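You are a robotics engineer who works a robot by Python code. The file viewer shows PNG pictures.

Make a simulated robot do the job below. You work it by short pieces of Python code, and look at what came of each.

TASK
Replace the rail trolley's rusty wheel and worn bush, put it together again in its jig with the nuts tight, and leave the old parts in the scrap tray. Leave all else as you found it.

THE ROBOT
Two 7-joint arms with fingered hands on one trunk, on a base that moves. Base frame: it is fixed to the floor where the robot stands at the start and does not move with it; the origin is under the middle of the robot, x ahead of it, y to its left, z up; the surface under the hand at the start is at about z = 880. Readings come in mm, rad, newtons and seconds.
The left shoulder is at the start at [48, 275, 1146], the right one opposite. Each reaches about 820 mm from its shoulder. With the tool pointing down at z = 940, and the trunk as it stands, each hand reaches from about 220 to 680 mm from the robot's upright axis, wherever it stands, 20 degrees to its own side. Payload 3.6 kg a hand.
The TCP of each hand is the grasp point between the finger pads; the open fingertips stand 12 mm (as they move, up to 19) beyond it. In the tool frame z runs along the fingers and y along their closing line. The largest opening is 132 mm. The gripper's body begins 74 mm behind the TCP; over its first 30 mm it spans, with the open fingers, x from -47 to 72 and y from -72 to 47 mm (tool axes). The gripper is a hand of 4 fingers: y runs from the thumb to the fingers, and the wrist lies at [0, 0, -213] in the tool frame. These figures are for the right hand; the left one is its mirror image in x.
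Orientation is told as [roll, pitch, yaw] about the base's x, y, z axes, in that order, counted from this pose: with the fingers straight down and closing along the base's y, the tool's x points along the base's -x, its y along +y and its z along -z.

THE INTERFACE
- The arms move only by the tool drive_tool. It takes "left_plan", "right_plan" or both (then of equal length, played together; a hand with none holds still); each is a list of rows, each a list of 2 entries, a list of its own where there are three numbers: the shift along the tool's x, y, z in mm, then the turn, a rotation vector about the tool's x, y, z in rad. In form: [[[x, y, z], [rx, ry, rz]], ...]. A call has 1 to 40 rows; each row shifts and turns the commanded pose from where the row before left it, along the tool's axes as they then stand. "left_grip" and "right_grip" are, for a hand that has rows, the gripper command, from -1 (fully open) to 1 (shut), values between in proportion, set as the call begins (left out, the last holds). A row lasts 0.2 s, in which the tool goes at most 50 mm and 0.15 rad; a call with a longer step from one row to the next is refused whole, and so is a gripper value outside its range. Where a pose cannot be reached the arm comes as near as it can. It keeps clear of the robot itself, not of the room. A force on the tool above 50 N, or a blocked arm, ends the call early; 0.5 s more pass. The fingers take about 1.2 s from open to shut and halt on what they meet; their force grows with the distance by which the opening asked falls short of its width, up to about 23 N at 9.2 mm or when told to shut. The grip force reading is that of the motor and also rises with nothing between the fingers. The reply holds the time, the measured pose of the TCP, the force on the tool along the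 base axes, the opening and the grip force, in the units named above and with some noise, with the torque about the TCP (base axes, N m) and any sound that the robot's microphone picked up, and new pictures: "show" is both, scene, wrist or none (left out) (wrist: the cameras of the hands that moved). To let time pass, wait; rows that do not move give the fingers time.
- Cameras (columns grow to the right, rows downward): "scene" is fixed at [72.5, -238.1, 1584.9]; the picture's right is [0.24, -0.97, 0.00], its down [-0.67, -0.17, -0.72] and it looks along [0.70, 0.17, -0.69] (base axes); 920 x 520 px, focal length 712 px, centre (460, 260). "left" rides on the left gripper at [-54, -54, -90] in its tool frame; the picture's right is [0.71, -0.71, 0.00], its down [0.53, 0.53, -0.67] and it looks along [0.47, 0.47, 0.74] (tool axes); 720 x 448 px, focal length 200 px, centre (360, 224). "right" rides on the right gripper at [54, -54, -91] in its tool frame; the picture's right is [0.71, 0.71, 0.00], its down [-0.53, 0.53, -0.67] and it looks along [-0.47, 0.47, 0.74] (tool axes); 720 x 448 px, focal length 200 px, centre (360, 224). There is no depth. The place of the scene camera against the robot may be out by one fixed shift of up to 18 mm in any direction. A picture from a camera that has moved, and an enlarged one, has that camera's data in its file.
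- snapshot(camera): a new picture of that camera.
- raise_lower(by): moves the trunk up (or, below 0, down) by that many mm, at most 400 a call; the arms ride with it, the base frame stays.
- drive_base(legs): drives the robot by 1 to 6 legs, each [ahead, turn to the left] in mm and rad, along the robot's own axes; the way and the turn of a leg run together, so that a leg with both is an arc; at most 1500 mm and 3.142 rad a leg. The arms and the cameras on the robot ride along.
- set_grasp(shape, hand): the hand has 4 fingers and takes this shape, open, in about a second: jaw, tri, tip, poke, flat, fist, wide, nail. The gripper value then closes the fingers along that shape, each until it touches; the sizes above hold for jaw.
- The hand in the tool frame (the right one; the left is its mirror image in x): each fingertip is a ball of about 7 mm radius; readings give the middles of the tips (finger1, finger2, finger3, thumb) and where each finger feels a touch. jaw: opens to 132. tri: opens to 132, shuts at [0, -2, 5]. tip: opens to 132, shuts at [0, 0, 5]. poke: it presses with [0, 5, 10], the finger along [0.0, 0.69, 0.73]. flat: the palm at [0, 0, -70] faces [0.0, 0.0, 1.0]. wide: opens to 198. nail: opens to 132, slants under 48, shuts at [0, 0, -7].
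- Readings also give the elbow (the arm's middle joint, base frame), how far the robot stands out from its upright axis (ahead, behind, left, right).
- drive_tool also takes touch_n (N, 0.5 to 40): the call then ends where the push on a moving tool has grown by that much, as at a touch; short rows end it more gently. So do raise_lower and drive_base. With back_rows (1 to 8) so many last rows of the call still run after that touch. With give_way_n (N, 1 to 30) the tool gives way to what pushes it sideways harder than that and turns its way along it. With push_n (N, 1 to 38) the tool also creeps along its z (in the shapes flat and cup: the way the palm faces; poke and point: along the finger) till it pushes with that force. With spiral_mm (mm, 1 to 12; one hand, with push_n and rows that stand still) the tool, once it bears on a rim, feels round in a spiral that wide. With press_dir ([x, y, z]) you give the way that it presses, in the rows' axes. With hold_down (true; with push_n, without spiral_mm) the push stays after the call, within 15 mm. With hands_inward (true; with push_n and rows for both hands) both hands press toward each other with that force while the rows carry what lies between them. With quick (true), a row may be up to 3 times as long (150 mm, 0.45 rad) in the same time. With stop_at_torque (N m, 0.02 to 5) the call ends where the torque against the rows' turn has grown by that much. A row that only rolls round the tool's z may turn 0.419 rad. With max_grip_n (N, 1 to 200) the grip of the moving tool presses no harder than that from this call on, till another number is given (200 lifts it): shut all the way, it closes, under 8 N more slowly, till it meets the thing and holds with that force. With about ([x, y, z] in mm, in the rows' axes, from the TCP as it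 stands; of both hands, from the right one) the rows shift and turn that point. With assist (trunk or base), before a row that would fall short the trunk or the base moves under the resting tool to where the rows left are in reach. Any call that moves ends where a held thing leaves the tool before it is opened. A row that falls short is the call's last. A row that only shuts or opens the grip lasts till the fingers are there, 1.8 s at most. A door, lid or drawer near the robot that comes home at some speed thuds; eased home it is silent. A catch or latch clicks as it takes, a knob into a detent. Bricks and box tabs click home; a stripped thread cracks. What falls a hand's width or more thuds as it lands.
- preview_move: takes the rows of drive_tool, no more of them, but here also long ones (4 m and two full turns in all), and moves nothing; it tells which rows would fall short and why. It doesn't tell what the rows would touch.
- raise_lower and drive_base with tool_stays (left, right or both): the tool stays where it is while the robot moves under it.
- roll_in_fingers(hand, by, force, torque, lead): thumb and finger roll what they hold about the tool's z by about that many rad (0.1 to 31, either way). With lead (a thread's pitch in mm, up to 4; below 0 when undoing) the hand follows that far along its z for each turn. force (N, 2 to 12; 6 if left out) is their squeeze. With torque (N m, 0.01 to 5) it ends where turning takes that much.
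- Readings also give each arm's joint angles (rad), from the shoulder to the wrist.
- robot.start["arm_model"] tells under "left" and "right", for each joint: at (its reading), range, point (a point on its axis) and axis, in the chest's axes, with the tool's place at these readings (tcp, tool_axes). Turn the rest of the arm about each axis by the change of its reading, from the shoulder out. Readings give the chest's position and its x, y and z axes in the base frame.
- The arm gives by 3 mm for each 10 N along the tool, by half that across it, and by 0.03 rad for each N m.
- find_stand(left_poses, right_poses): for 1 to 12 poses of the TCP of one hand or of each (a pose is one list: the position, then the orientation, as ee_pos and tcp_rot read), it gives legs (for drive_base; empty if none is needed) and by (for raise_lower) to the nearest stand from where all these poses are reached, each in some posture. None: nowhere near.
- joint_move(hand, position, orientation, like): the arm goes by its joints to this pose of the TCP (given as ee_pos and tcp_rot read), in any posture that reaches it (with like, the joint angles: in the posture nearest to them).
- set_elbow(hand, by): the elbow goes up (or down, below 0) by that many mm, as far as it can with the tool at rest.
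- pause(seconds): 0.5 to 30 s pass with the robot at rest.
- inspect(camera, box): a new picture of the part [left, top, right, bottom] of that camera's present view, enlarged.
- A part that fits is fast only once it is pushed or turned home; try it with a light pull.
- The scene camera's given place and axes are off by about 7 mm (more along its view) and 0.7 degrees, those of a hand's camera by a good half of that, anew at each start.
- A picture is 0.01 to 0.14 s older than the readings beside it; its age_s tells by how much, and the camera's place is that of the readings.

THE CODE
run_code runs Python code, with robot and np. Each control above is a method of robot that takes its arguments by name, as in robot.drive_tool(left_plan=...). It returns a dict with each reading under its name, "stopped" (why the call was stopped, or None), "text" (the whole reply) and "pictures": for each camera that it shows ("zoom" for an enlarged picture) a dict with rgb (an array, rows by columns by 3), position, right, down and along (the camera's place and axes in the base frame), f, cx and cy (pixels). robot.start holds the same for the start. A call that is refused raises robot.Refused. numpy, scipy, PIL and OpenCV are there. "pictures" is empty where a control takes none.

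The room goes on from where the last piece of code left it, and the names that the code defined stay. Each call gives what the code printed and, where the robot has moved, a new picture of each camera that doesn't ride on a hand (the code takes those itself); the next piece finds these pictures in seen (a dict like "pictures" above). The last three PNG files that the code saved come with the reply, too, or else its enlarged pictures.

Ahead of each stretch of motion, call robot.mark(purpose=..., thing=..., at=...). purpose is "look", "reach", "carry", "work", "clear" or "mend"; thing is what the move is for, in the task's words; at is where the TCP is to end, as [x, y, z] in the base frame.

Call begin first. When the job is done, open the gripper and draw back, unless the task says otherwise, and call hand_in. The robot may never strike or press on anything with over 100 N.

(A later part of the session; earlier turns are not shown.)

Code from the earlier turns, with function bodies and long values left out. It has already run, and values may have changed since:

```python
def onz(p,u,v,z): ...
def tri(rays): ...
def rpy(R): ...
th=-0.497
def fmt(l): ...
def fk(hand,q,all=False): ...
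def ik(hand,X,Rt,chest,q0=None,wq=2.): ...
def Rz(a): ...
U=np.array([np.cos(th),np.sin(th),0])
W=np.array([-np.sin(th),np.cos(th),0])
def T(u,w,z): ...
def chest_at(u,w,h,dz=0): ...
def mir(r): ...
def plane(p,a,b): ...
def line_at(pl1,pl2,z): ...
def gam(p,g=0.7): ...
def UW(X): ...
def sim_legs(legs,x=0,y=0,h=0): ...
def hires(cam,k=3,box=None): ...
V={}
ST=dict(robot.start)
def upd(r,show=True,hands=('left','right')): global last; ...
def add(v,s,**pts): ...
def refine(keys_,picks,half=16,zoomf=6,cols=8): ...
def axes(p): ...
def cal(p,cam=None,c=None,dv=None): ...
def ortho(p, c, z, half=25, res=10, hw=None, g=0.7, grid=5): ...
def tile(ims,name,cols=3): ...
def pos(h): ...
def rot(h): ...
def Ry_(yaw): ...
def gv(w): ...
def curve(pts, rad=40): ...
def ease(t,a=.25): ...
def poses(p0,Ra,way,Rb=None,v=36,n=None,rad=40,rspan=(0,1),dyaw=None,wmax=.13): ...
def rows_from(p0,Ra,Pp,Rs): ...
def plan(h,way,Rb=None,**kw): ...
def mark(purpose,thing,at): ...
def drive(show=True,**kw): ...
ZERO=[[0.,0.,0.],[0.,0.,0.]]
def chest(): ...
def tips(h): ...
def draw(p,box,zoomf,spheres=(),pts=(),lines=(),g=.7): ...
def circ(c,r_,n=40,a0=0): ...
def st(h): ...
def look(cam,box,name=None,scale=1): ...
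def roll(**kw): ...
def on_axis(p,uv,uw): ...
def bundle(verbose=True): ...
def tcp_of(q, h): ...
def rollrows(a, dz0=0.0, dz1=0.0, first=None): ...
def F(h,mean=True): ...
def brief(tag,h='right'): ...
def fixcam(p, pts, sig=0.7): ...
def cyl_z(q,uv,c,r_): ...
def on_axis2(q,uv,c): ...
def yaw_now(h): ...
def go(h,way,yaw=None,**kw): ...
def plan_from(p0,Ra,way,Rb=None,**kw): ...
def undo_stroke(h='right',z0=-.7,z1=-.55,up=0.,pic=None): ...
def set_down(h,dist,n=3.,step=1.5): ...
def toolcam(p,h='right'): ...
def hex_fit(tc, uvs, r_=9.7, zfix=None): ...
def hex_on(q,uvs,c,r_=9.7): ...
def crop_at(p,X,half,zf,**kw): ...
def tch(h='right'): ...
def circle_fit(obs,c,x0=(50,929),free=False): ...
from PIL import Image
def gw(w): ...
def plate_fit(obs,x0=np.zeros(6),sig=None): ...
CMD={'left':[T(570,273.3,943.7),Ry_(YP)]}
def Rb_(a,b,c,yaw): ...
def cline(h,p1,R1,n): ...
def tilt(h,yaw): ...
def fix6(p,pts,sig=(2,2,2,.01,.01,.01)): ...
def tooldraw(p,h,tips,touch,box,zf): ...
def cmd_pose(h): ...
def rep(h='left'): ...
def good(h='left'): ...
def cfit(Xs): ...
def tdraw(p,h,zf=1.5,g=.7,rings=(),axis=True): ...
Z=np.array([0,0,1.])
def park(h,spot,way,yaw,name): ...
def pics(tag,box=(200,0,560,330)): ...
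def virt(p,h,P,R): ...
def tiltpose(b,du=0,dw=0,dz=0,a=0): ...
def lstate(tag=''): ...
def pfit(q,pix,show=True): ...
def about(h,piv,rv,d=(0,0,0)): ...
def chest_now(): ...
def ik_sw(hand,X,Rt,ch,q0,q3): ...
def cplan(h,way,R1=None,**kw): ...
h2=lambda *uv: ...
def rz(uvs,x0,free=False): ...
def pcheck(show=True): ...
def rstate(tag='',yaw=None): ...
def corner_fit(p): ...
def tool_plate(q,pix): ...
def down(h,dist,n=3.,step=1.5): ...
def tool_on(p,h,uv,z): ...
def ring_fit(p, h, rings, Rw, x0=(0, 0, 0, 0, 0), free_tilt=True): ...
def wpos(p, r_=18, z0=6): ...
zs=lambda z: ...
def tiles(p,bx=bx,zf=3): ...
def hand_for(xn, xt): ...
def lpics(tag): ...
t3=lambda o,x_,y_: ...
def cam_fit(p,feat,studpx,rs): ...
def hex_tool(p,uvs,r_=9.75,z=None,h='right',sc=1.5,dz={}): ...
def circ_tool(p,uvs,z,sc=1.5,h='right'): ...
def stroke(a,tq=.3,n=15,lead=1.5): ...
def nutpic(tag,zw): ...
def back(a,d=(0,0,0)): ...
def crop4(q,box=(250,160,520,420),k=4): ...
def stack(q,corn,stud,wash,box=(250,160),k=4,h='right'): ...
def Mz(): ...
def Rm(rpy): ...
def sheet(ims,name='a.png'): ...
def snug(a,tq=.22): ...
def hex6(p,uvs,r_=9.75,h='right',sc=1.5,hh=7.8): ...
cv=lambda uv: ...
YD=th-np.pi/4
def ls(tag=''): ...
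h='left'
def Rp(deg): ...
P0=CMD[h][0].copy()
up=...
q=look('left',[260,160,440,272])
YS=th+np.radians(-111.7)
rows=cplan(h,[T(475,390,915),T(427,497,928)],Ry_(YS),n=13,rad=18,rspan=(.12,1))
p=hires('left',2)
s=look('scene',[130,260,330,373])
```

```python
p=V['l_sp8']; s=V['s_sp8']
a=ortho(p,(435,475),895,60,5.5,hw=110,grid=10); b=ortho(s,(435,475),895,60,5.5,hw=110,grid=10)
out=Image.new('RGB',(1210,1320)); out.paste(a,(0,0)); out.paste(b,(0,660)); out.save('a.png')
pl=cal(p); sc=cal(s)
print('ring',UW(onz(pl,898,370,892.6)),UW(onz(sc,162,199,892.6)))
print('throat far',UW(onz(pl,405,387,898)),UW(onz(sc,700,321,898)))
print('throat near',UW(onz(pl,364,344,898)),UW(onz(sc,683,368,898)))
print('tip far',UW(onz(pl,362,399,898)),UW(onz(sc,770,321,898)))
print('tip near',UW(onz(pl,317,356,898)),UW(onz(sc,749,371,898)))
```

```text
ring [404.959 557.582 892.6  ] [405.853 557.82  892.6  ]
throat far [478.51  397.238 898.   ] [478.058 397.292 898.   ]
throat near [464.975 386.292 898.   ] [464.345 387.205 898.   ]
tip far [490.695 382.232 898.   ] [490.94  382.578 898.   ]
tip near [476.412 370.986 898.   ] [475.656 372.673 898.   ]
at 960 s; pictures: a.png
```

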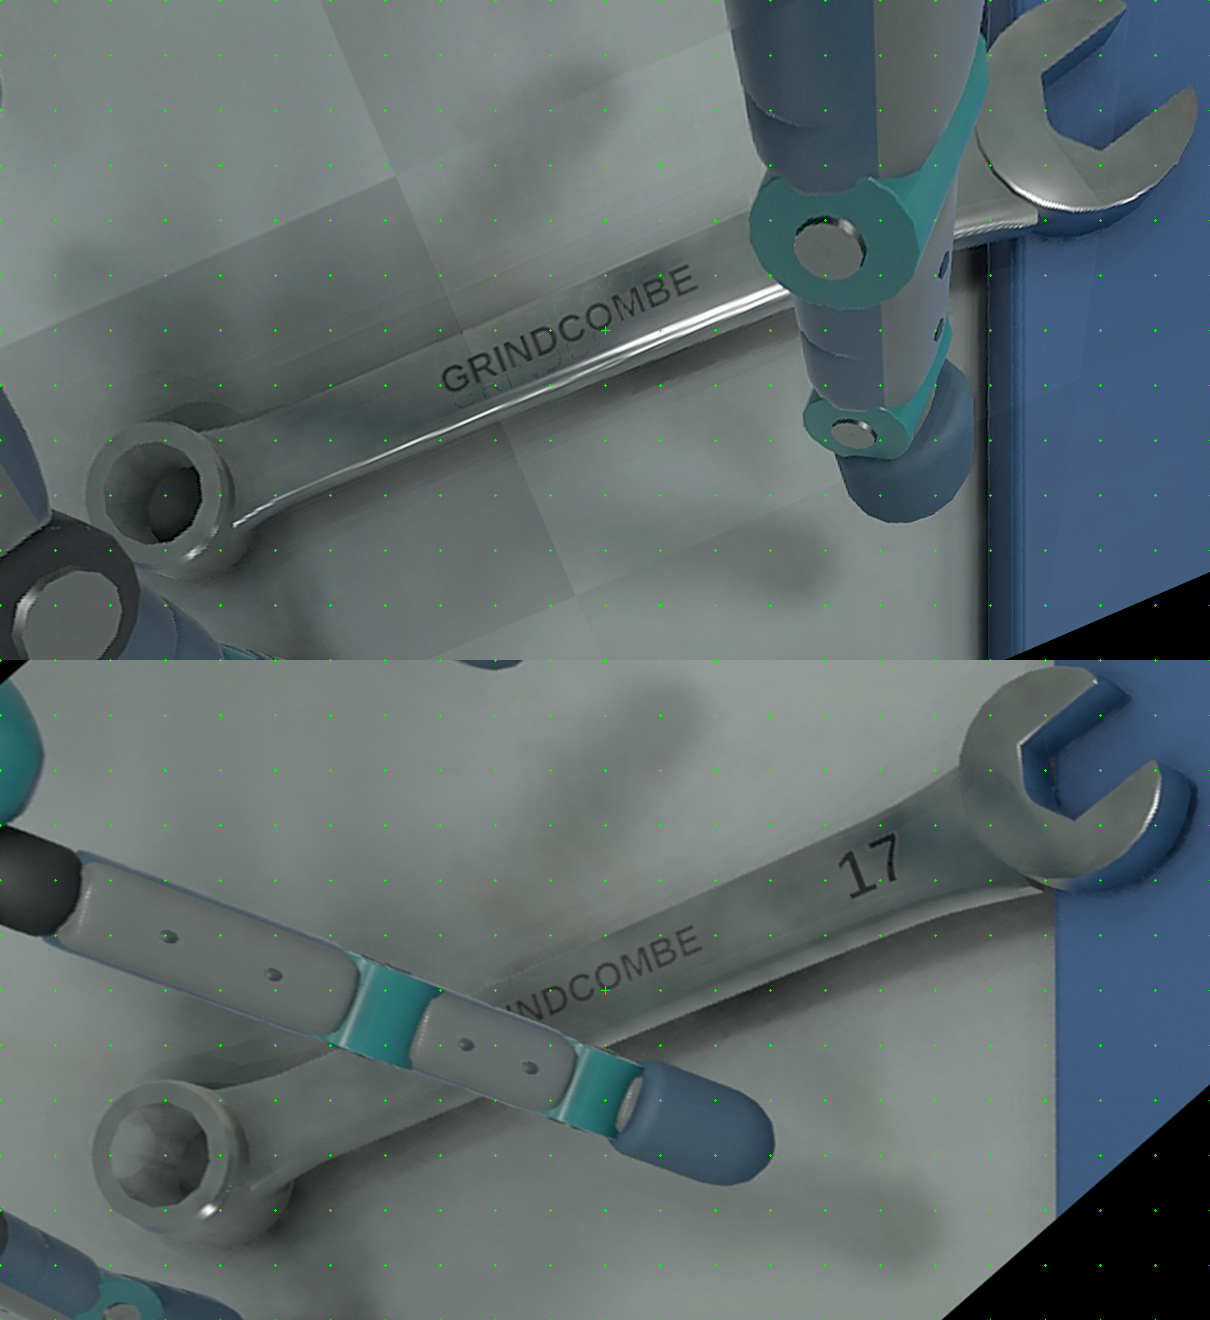

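```python
SR0=T(405.4,557.7,0); SA=T(67.6,-167.6,0); SA/=np.linalg.norm(SA)
G0=SR0+SA*72+Z*894.5; YS=th+np.radians(-113)
print(UW(G0))
mark('reach','spanner',G0-Z)
rows=cplan(h,[G0+Z*14,G0+Z*3.5],Ry_(YS),n=6,rad=6)
drive(False,left_plan=rows,left_grip=gv(54)); ls('low')
down(h,5.5,n=2,step=1.2); ls('touch')
q=look('left',[150,130,510,354]); V['l_sp9']=q; Image.fromarray((255*(np.asarray(q['rgb'])/255.)**.7).astype(np.uint8)).resize((1440,896),Image.BICUBIC).save('a.png')
```

```text
[432.332 490.927 894.5  ]
low t 962.1 uwz [433.5 492.2 899.4] cmd [432.3 490.9 898. ] beta -112.8 tilt [-0.002  0.003 -0.   ] F [0.1 0.5 0.2] M [-0.03  0.01  0.02] w 57.3 gf 4.7 j7 -2.541 elbow [ 255.  716. 1147.] 
     [[-32.5, -0.1, 6.0], [-0.2, 32.0, 5.4], [31.7, -0.1, 5.0], [-0.3, -38.3, 5.4]] None
touch t 963.9 uwz [432.2 492.7 892.5] cmd [432.1 492.6 892. ] beta -112.8 tilt [-0.002  0.003 -0.   ] F [-0.3  0.9  1.7] M [ 0.04 -0.    0.01] w 53.8 gf 0.0 j7 -2.541 elbow [ 253.  717. 1144.] stopped in row 5 (left hand): the force on the tool changed by as much as was asked; the commanded pose now lies on the row's line, as far along as the tool got
     [[-34.7, 0.3, 5.1], [0.0, 32.2, 5.4], [32.8, -0.8, 4.7], [-0.1, -32.3, 4.8]] [None, None, [33.7, -0.7, 13.9], None]
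at 964 s; pictures: scene, a.png
```

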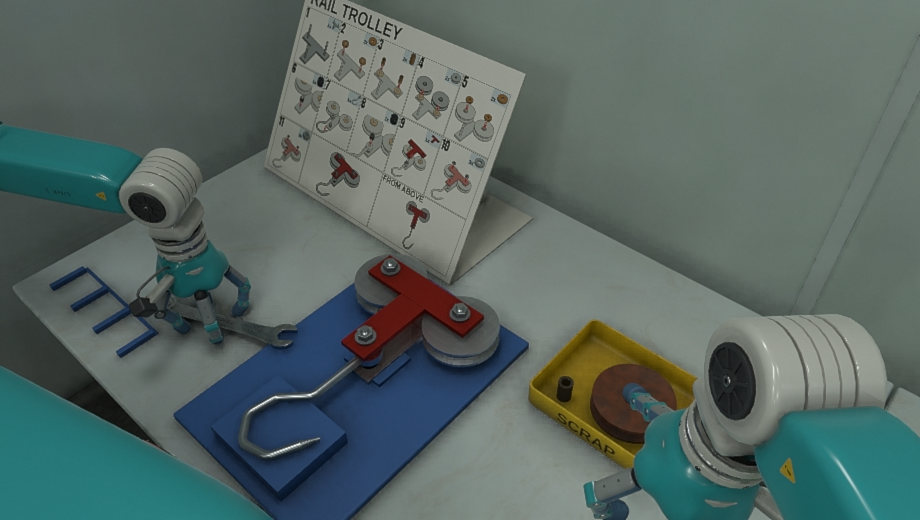

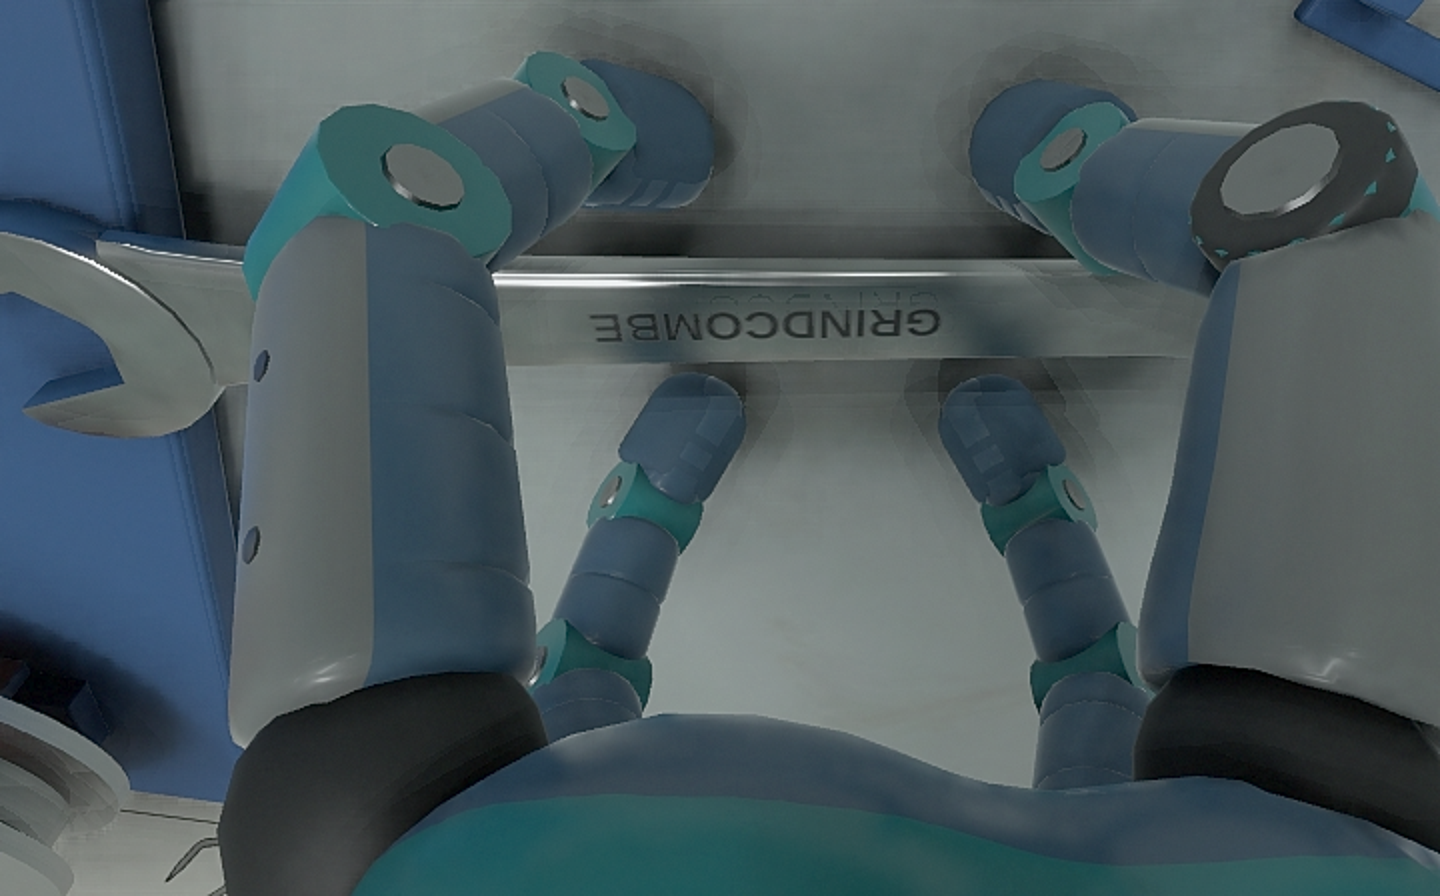

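```python
drive(False,left_plan=[ZERO]*3,left_grip=1,max_grip_n=16); ls('shut')
q=look('left',[120,130,480,354]); V['l_sp10']=q; Image.fromarray((255*(np.asarray(q['rgb'])/255.)**.7).astype(np.uint8)).resize((1440,896),Image.BICUBIC).save('a.png')
```

```text
shut t 965.5 uwz [432.6 492.8 892.3] cmd [432.1 492.6 892. ] beta -112.8 tilt [-0.002  0.003 -0.   ] F [-0.1  0.3  1.1] M [-0.01 -0.    0.01] w 22.7 gf 16.3 j7 -2.541 elbow [ 255.  717. 1142.] 
     [[-8.0, 0.4, -0.8], [0.8, 10.1, 1.3], [11.4, 0.4, 1.0], [0.7, -9.1, 0.4]] [None, [-2.5, 6.4, -1.4], [10.2, -3.8, -3.2], [4.5, -16.9, -14.3]]
at 966 s; pictures: scene, a.png
```

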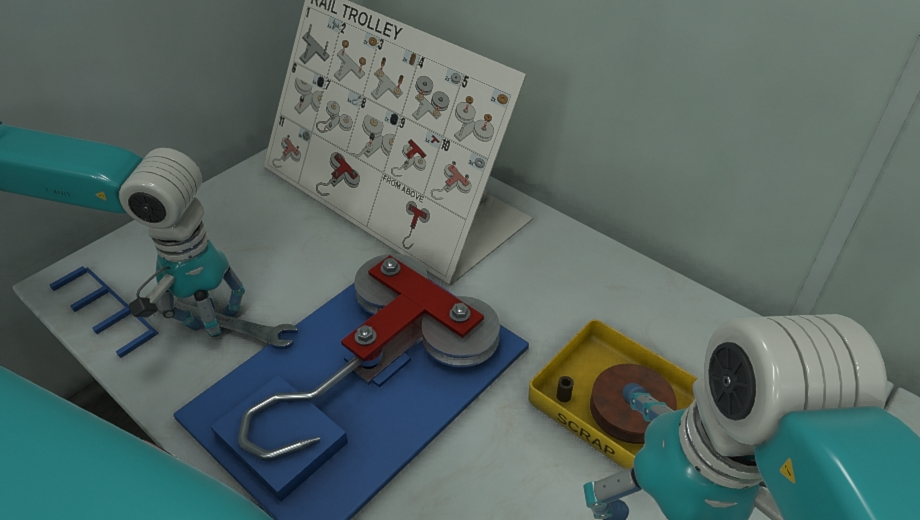

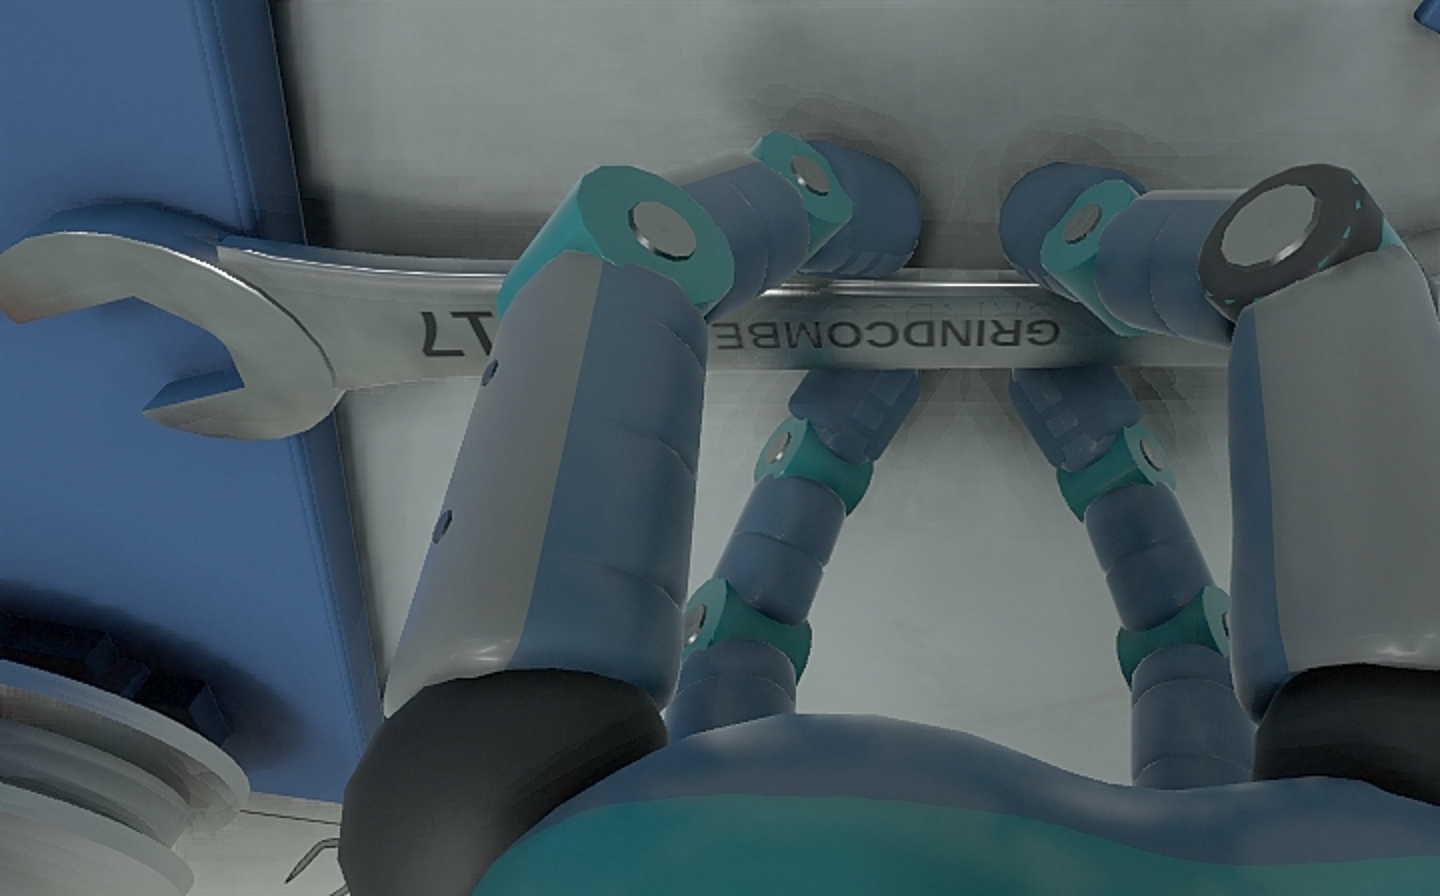

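```python
upd(robot.pause(seconds=.6),False); ls('wait')
q=look('left',[120,130,480,354]); V['l_sp11']=q; Image.fromarray((255*(np.asarray(q['rgb'])/255.)**.7).astype(np.uint8)).resize((1440,896),Image.BICUBIC).save('a.png')
s=look('scene',[130,260,330,373]); V['s_sp11']=s; Image.fromarray((255*(np.asarray(s['rgb'])/255.)**.7).astype(np.uint8)).save('b.png')
```

```text
wait t 966.1 uwz [432.5 492.5 892.5] cmd [432.1 492.6 892. ] beta -112.8 tilt [-0.002  0.003 -0.   ] F [-0.2  0.1 -0.3] M [-0.01 -0.    0.03] w 18.0 gf 15.5 j7 -2.541 elbow [ 255.  717. 1142.] 
     [[-4.7, 0.1, -1.1], [0.3, 4.4, -0.1], [7.6, 0.1, -0.9], [0.8, -7.5, 0.6]] [None, None, None, [4.2, -14.4, -16.4]]
at 966 s; pictures: scene, a.png, b.png
```

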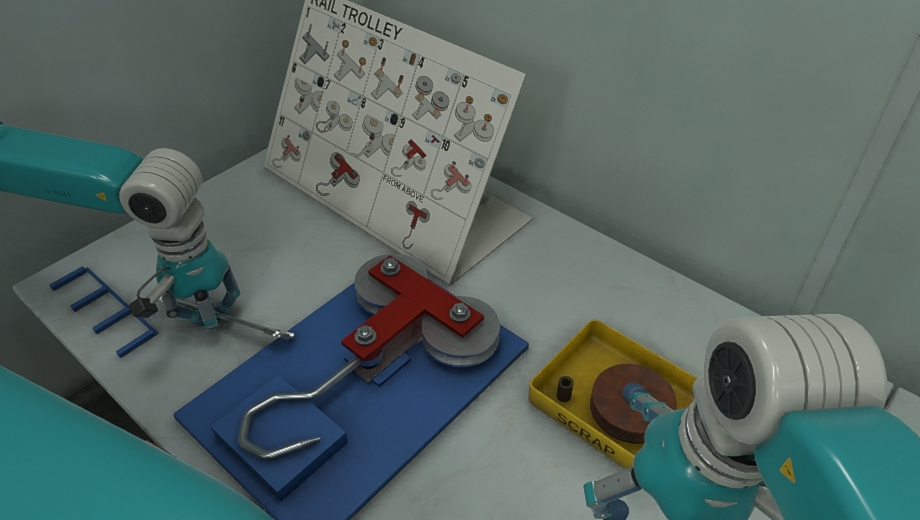

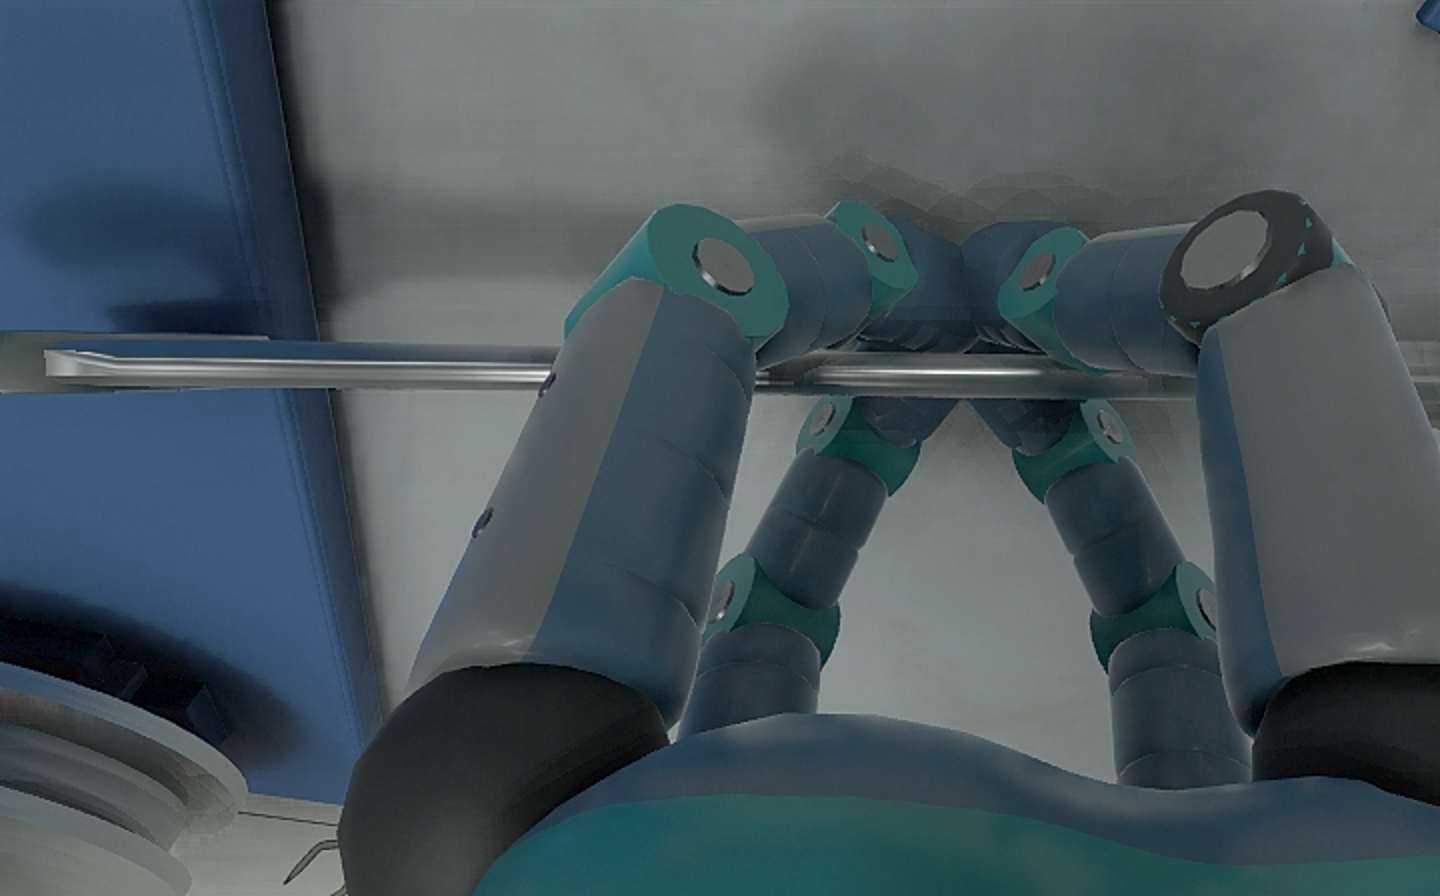

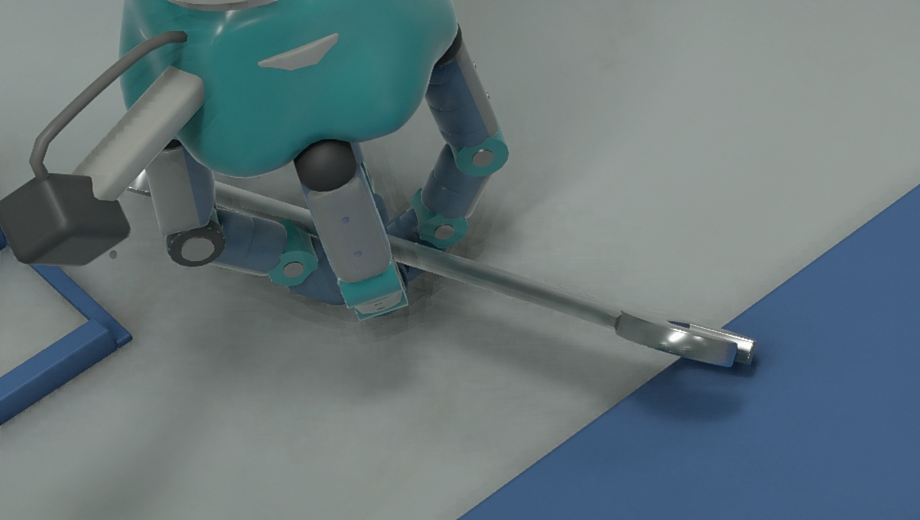

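```python
mark('mend','spanner',CMD[h][0])
drive(False,left_plan=cline(h,CMD[h][0]+Z*.8,Ry_(YS),1),left_grip=gv(18))
drive(False,left_plan=[ZERO],left_grip=gv(32))
drive(False,left_plan=[ZERO],left_grip=gv(62)); upd(robot.pause(seconds=.5),False); ls('open')
q=look('left',[120,130,480,354]); V['l_sp12']=q; Image.fromarray((255*(np.asarray(q['rgb'])/255.)**.7).astype(np.uint8)).resize((1440,896),Image.BICUBIC).save('a.png')
s=look('scene',[130,260,330,373]); V['s_sp12']=s; Image.fromarray((255*(np.asarray(s['rgb'])/255.)**.7).astype(np.uint8)).save('b.png')
```

```text
open t 969.3 uwz [431.6 491.2 893.2] cmd [432.1 492.6 892.8] beta -112.8 tilt [-0.002  0.003 -0.   ] F [0.3 0.3 0.3] M [ 0.04  0.02 -0.02] w 62.7 gf 0.0 j7 -2.539 elbow [ 251.  716. 1142.] 
     [[-37.6, 0.5, 5.0], [0.3, 37.6, 5.4], [38.4, 0.6, 4.7], [0.4, -36.6, 4.6]] None
at 969 s; pictures: scene, a.png, b.png
```

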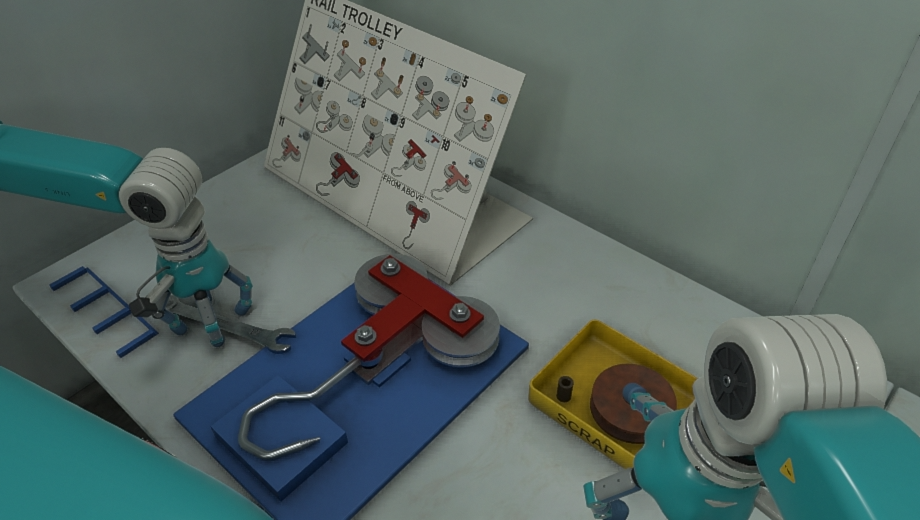

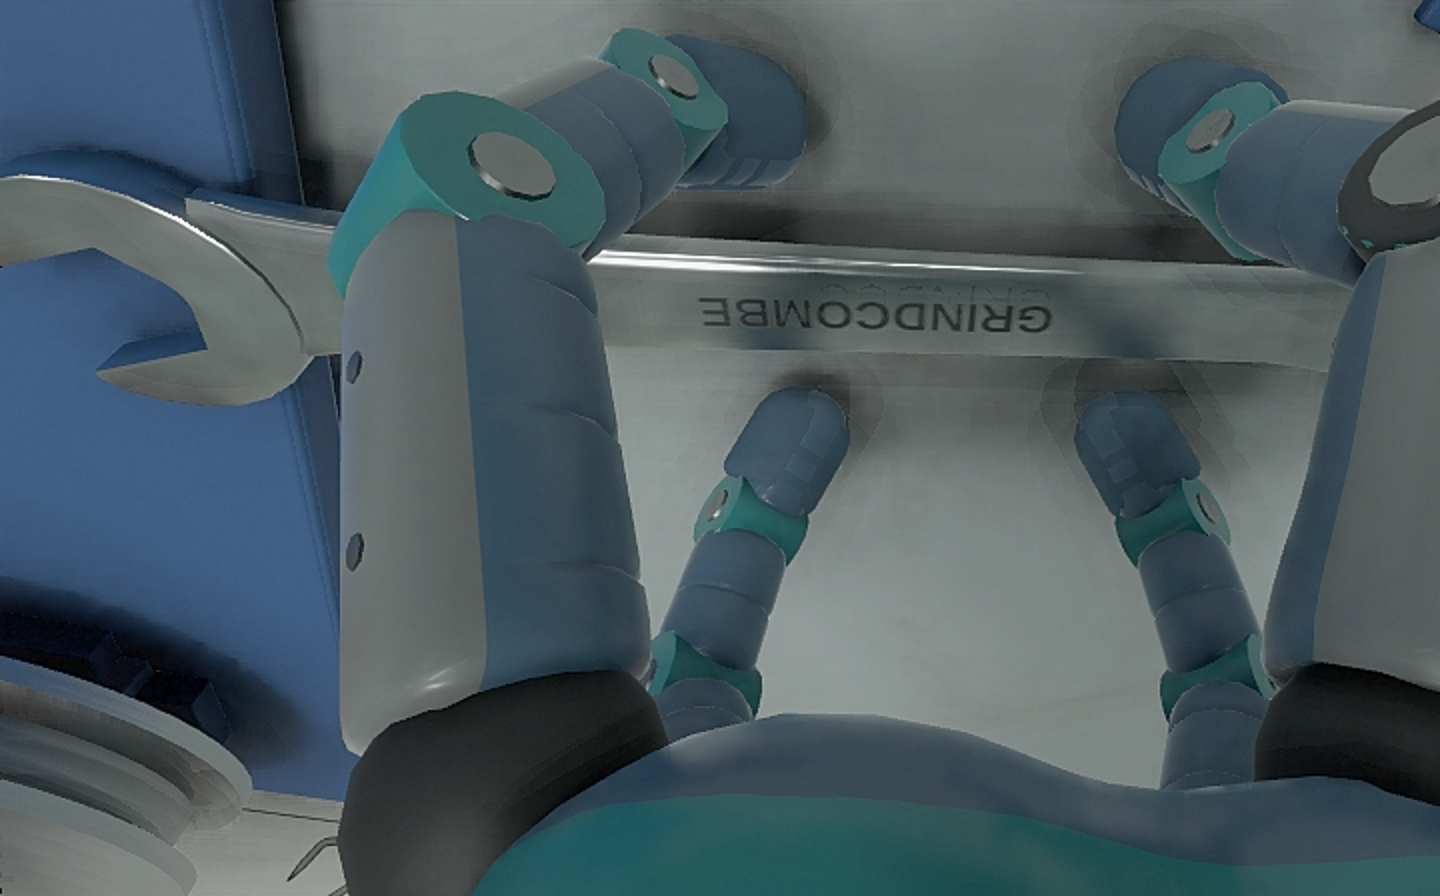

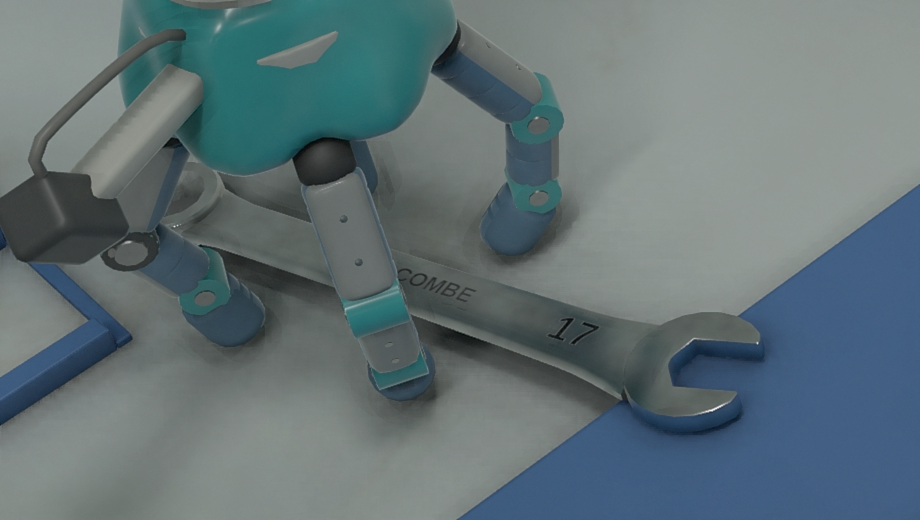

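```python
sc=cal(V['s_sp12'])
tf,tn=onz(sc,694,339,898),onz(sc,673,386,898); pf,pn=onz(sc,763,342,898),onz(sc,738,393,898)
ax=(pf+pn-tf-tn); ax/=np.linalg.norm(ax); HC=(tf+tn)/2+ax*2.5
ang=np.arctan2(ax@W,ax@U)-np.radians(16.5); print(UW(HC),np.degrees(ang),np.linalg.norm(tf-tn))
pl=cal(V['l_sp12']); 
e1=(onz(pl,310,122,893)); e2=onz(pl,620,134,891.5); e3=onz(pl,310,174,893); e4=onz(pl,620,181,891.5); print(UW(e1),UW(e2),UW(e3),UW(e4))
SA=T(np.cos(np.radians(-70.5)),np.sin(np.radians(-70.5)),0)
G1=(HC-SA*106)*[1,1,0]+Z*883; YS2=th+np.radians(-70.5+19); print(UW(G1))
mark('mend','spanner',G1)
rows=cplan(h,[CMD[h][0]+Z*22,G1+Z*36],Ry_(YS2),n=13,rad=10,rspan=(.2,1)); print(max(np.linalg.norm(r[1]) for r in rows))
drive(False,left_plan=rows)
upd(robot.set_grasp(shape='nail',hand='left'),False); ls('nail')
p=hires('left',2); V['l_sp13']=p
s=look('scene',[130,260,330,373]); V['s_sp13']=s
a=ortho(p,UW(G1)[:2],893,60,5,hw=130,grid=10); b=ortho(s,UW(G1)[:2],893,60,5,hw=130,grid=10)
out=Image.new('RGB',(1300,1200)); out.paste(a,(0,0)); out.paste(b,(0,600)); out.save('a.png')
```

```text
[467.172 386.684 898.   ] -70.66677127950962 16.977508510368356
[435.421 445.678 893.   ] [408.041 524.256 891.5  ] [453.915 447.765 893.   ] [422.236 534.332 891.5  ]
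[431.788 486.604 883.   ]
0.1376124987149377
nail t 973.2 uwz [433.  485.5 918.6] cmd [431.8 486.6 919. ] beta -51.6 tilt [ 0.    -0.002  0.   ] F [ 0.3  1.1 -0.3] M [-0.03 -0.01  0.01] w 129.0 gf 0.1 j7 -1.454 elbow [ 253.  715. 1149.] 
     [[-90.0, -0.4, -5.0], [-0.1, 71.4, 6.3], [89.0, -0.1, -4.3], [0.4, -71.5, 5.8]] None
at 973 s; pictures: scene, a.png
```

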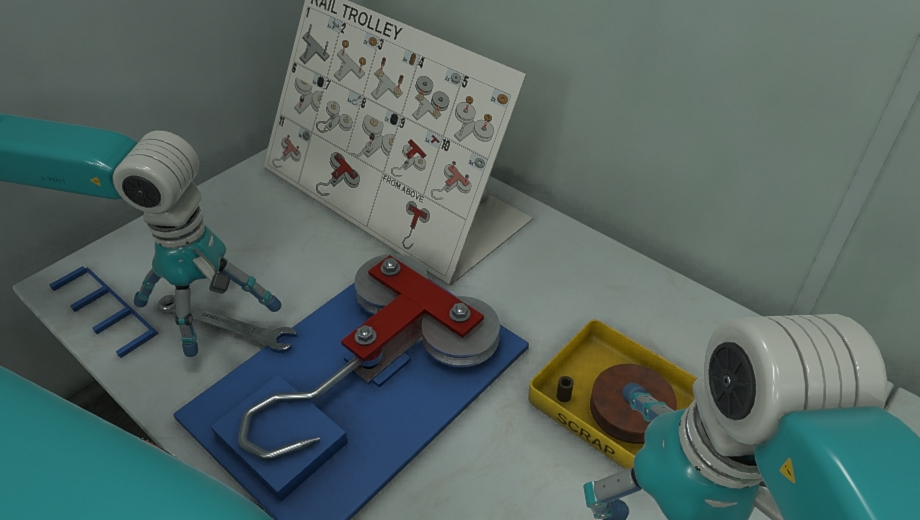

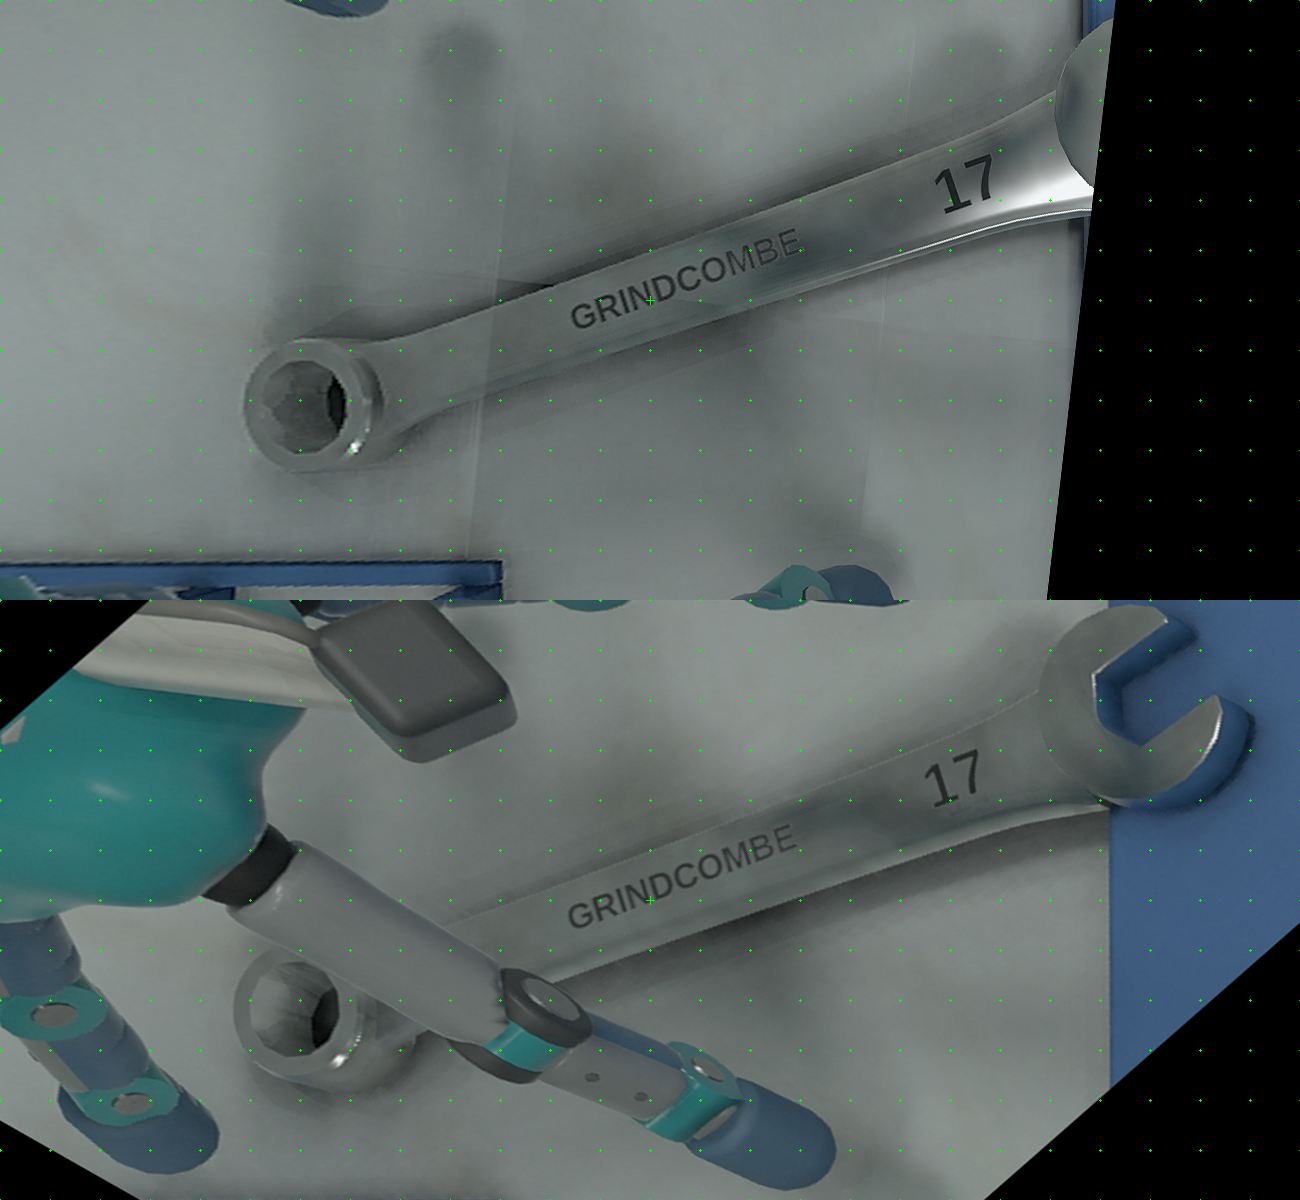

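```python
G1=T(433.6,486.6,883); YS2=th+np.radians(-52.5)
rows=cplan(h,[G1+Z*24,G1+Z*10],Ry_(YS2),n=7,rad=6)
drive(False,left_plan=[ZERO]+rows,left_grip=gv(28)); ls('low')
down(h,10,n=2.5,step=2); ls('down')
q=look('left',[200,130,500,317]); V['l_sp14']=q; tdraw(q,h,2,rings=[(-9,9)]).save('a.png')
```

```text
low t 977.1 uwz [433.6 486.9 892.5] cmd [433.6 486.6 893. ] beta -52.6 tilt [-0.001 -0.001 -0.   ] F [ 0.4 -0.5 -0.5] M [-0.02  0.01  0.  ] w 27.9 gf 0.0 j7 -1.475 elbow [ 254.  714. 1138.] 
     [[-96.2, -0.3, -10.5], [-0.2, 20.6, -7.5], [95.9, -0.4, -9.3], [0.4, -20.7, -7.1]] None
down t 978.4 uwz [433.9 485.6 882.2] cmd [433.6 486.6 883. ] beta -52.6 tilt [-0.001 -0.001 -0.   ] F [ 0.1  0.6 -0.4] M [-0.02 -0.01 -0.03] w 27.9 gf 0.1 j7 -1.475 elbow [ 258.  713. 1132.] 
     [[-96.2, -0.3, -10.5], [-0.2, 20.6, -7.5], [95.9, -0.4, -9.3], [0.4, -20.7, -7.1]] None
at 978 s; pictures: scene, a.png
```

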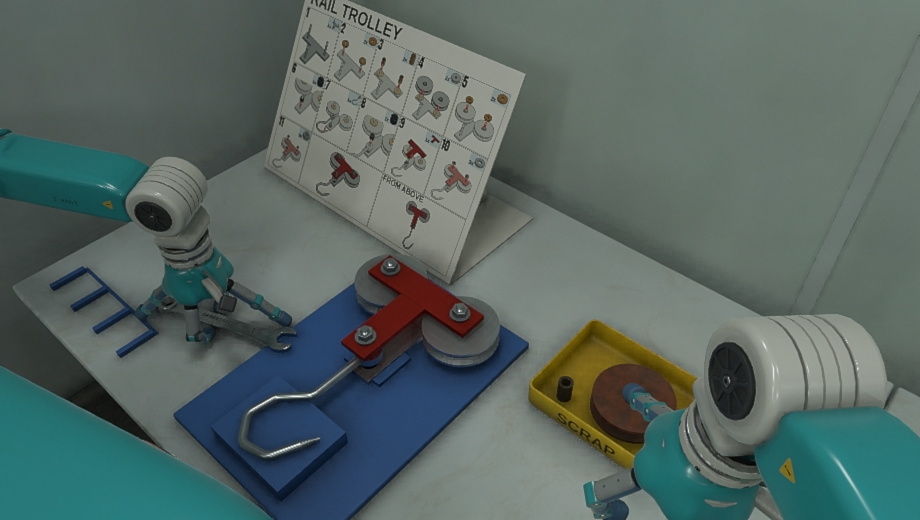

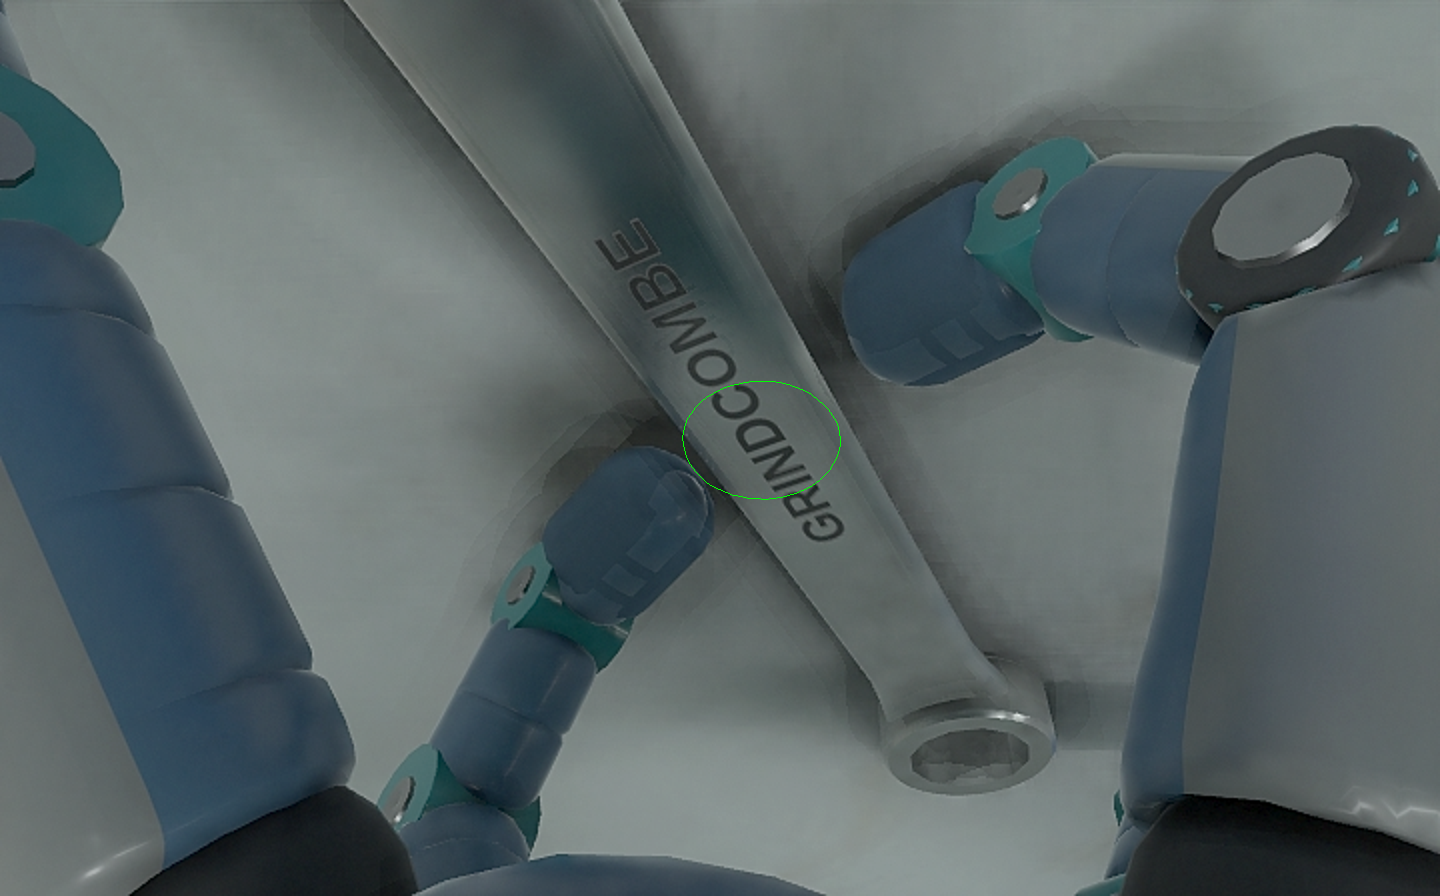

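```python
drive(False,left_plan=[ZERO]*3,left_grip=1,max_grip_n=9); ls('shut')
t=last.get('left_touch') or [None]*4
if t[1] and t[3] and 9<ST['left_grip_width']<19:
    mark('carry','spanner',G1+Z*30)
    drive(False,left_plan=cline(h,G1+Z*6,Ry_(YS2),1)+cline(h,G1+Z*30,Ry_(YS2),3)+[ZERO]*4); ls('lifted')
p=hires('left',2); V['l_sp15']=p; Image.fromarray((255*(p['rgb']/255.)**.7).astype(np.uint8)).save('a.png')
s=look('scene',[130,260,330,373]); V['s_sp15']=s; Image.fromarray((255*(np.asarray(s['rgb'])/255.)**.7).astype(np.uint8)).save('b.png')
```

```text
shut t 979.9 uwz [433.9 485.6 882.2] cmd [433.6 486.6 883. ] beta -52.6 tilt [ 0.001  0.001 -0.   ] F [ 0.  -0.   0.1] M [ 0.01  0.   -0.02] w 14.7 gf 9.4 j7 -1.475 elbow [ 258.  713. 1132.] 
     [[-87.2, 0.1, -3.5], [-0.1, 12.7, -6.2], [89.2, 0.1, -2.6], [-0.4, -14.1, -7.7]] [[-87.2, 0.9, 3.6], [0.8, 9.2, -7.1], [91.3, -1.9, 0.8], [-0.9, -9.0, -6.9]]
lifted t 981.7 uwz [433.5 486.8 911.7] cmd [433.6 486.6 913. ] beta -52.8 tilt [-0.002  0.003 -0.   ] F [ 0.1 -0.1 -1. ] M [ 0.01 -0.02  0.03] w 15.0 gf 8.5 j7 -1.475 elbow [ 258.  715. 1142.] 
     [[-75.8, -0.4, 3.9], [-0.1, 12.7, -6.2], [76.5, -0.6, 3.7], [-0.4, -14.1, -7.7]] [None, [1.5, 8.5, -8.0], [69.7, 6.7, -18.6], [-0.1, -8.1, -7.6]]
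at 982 s; pictures: scene, a.png, b.png
```

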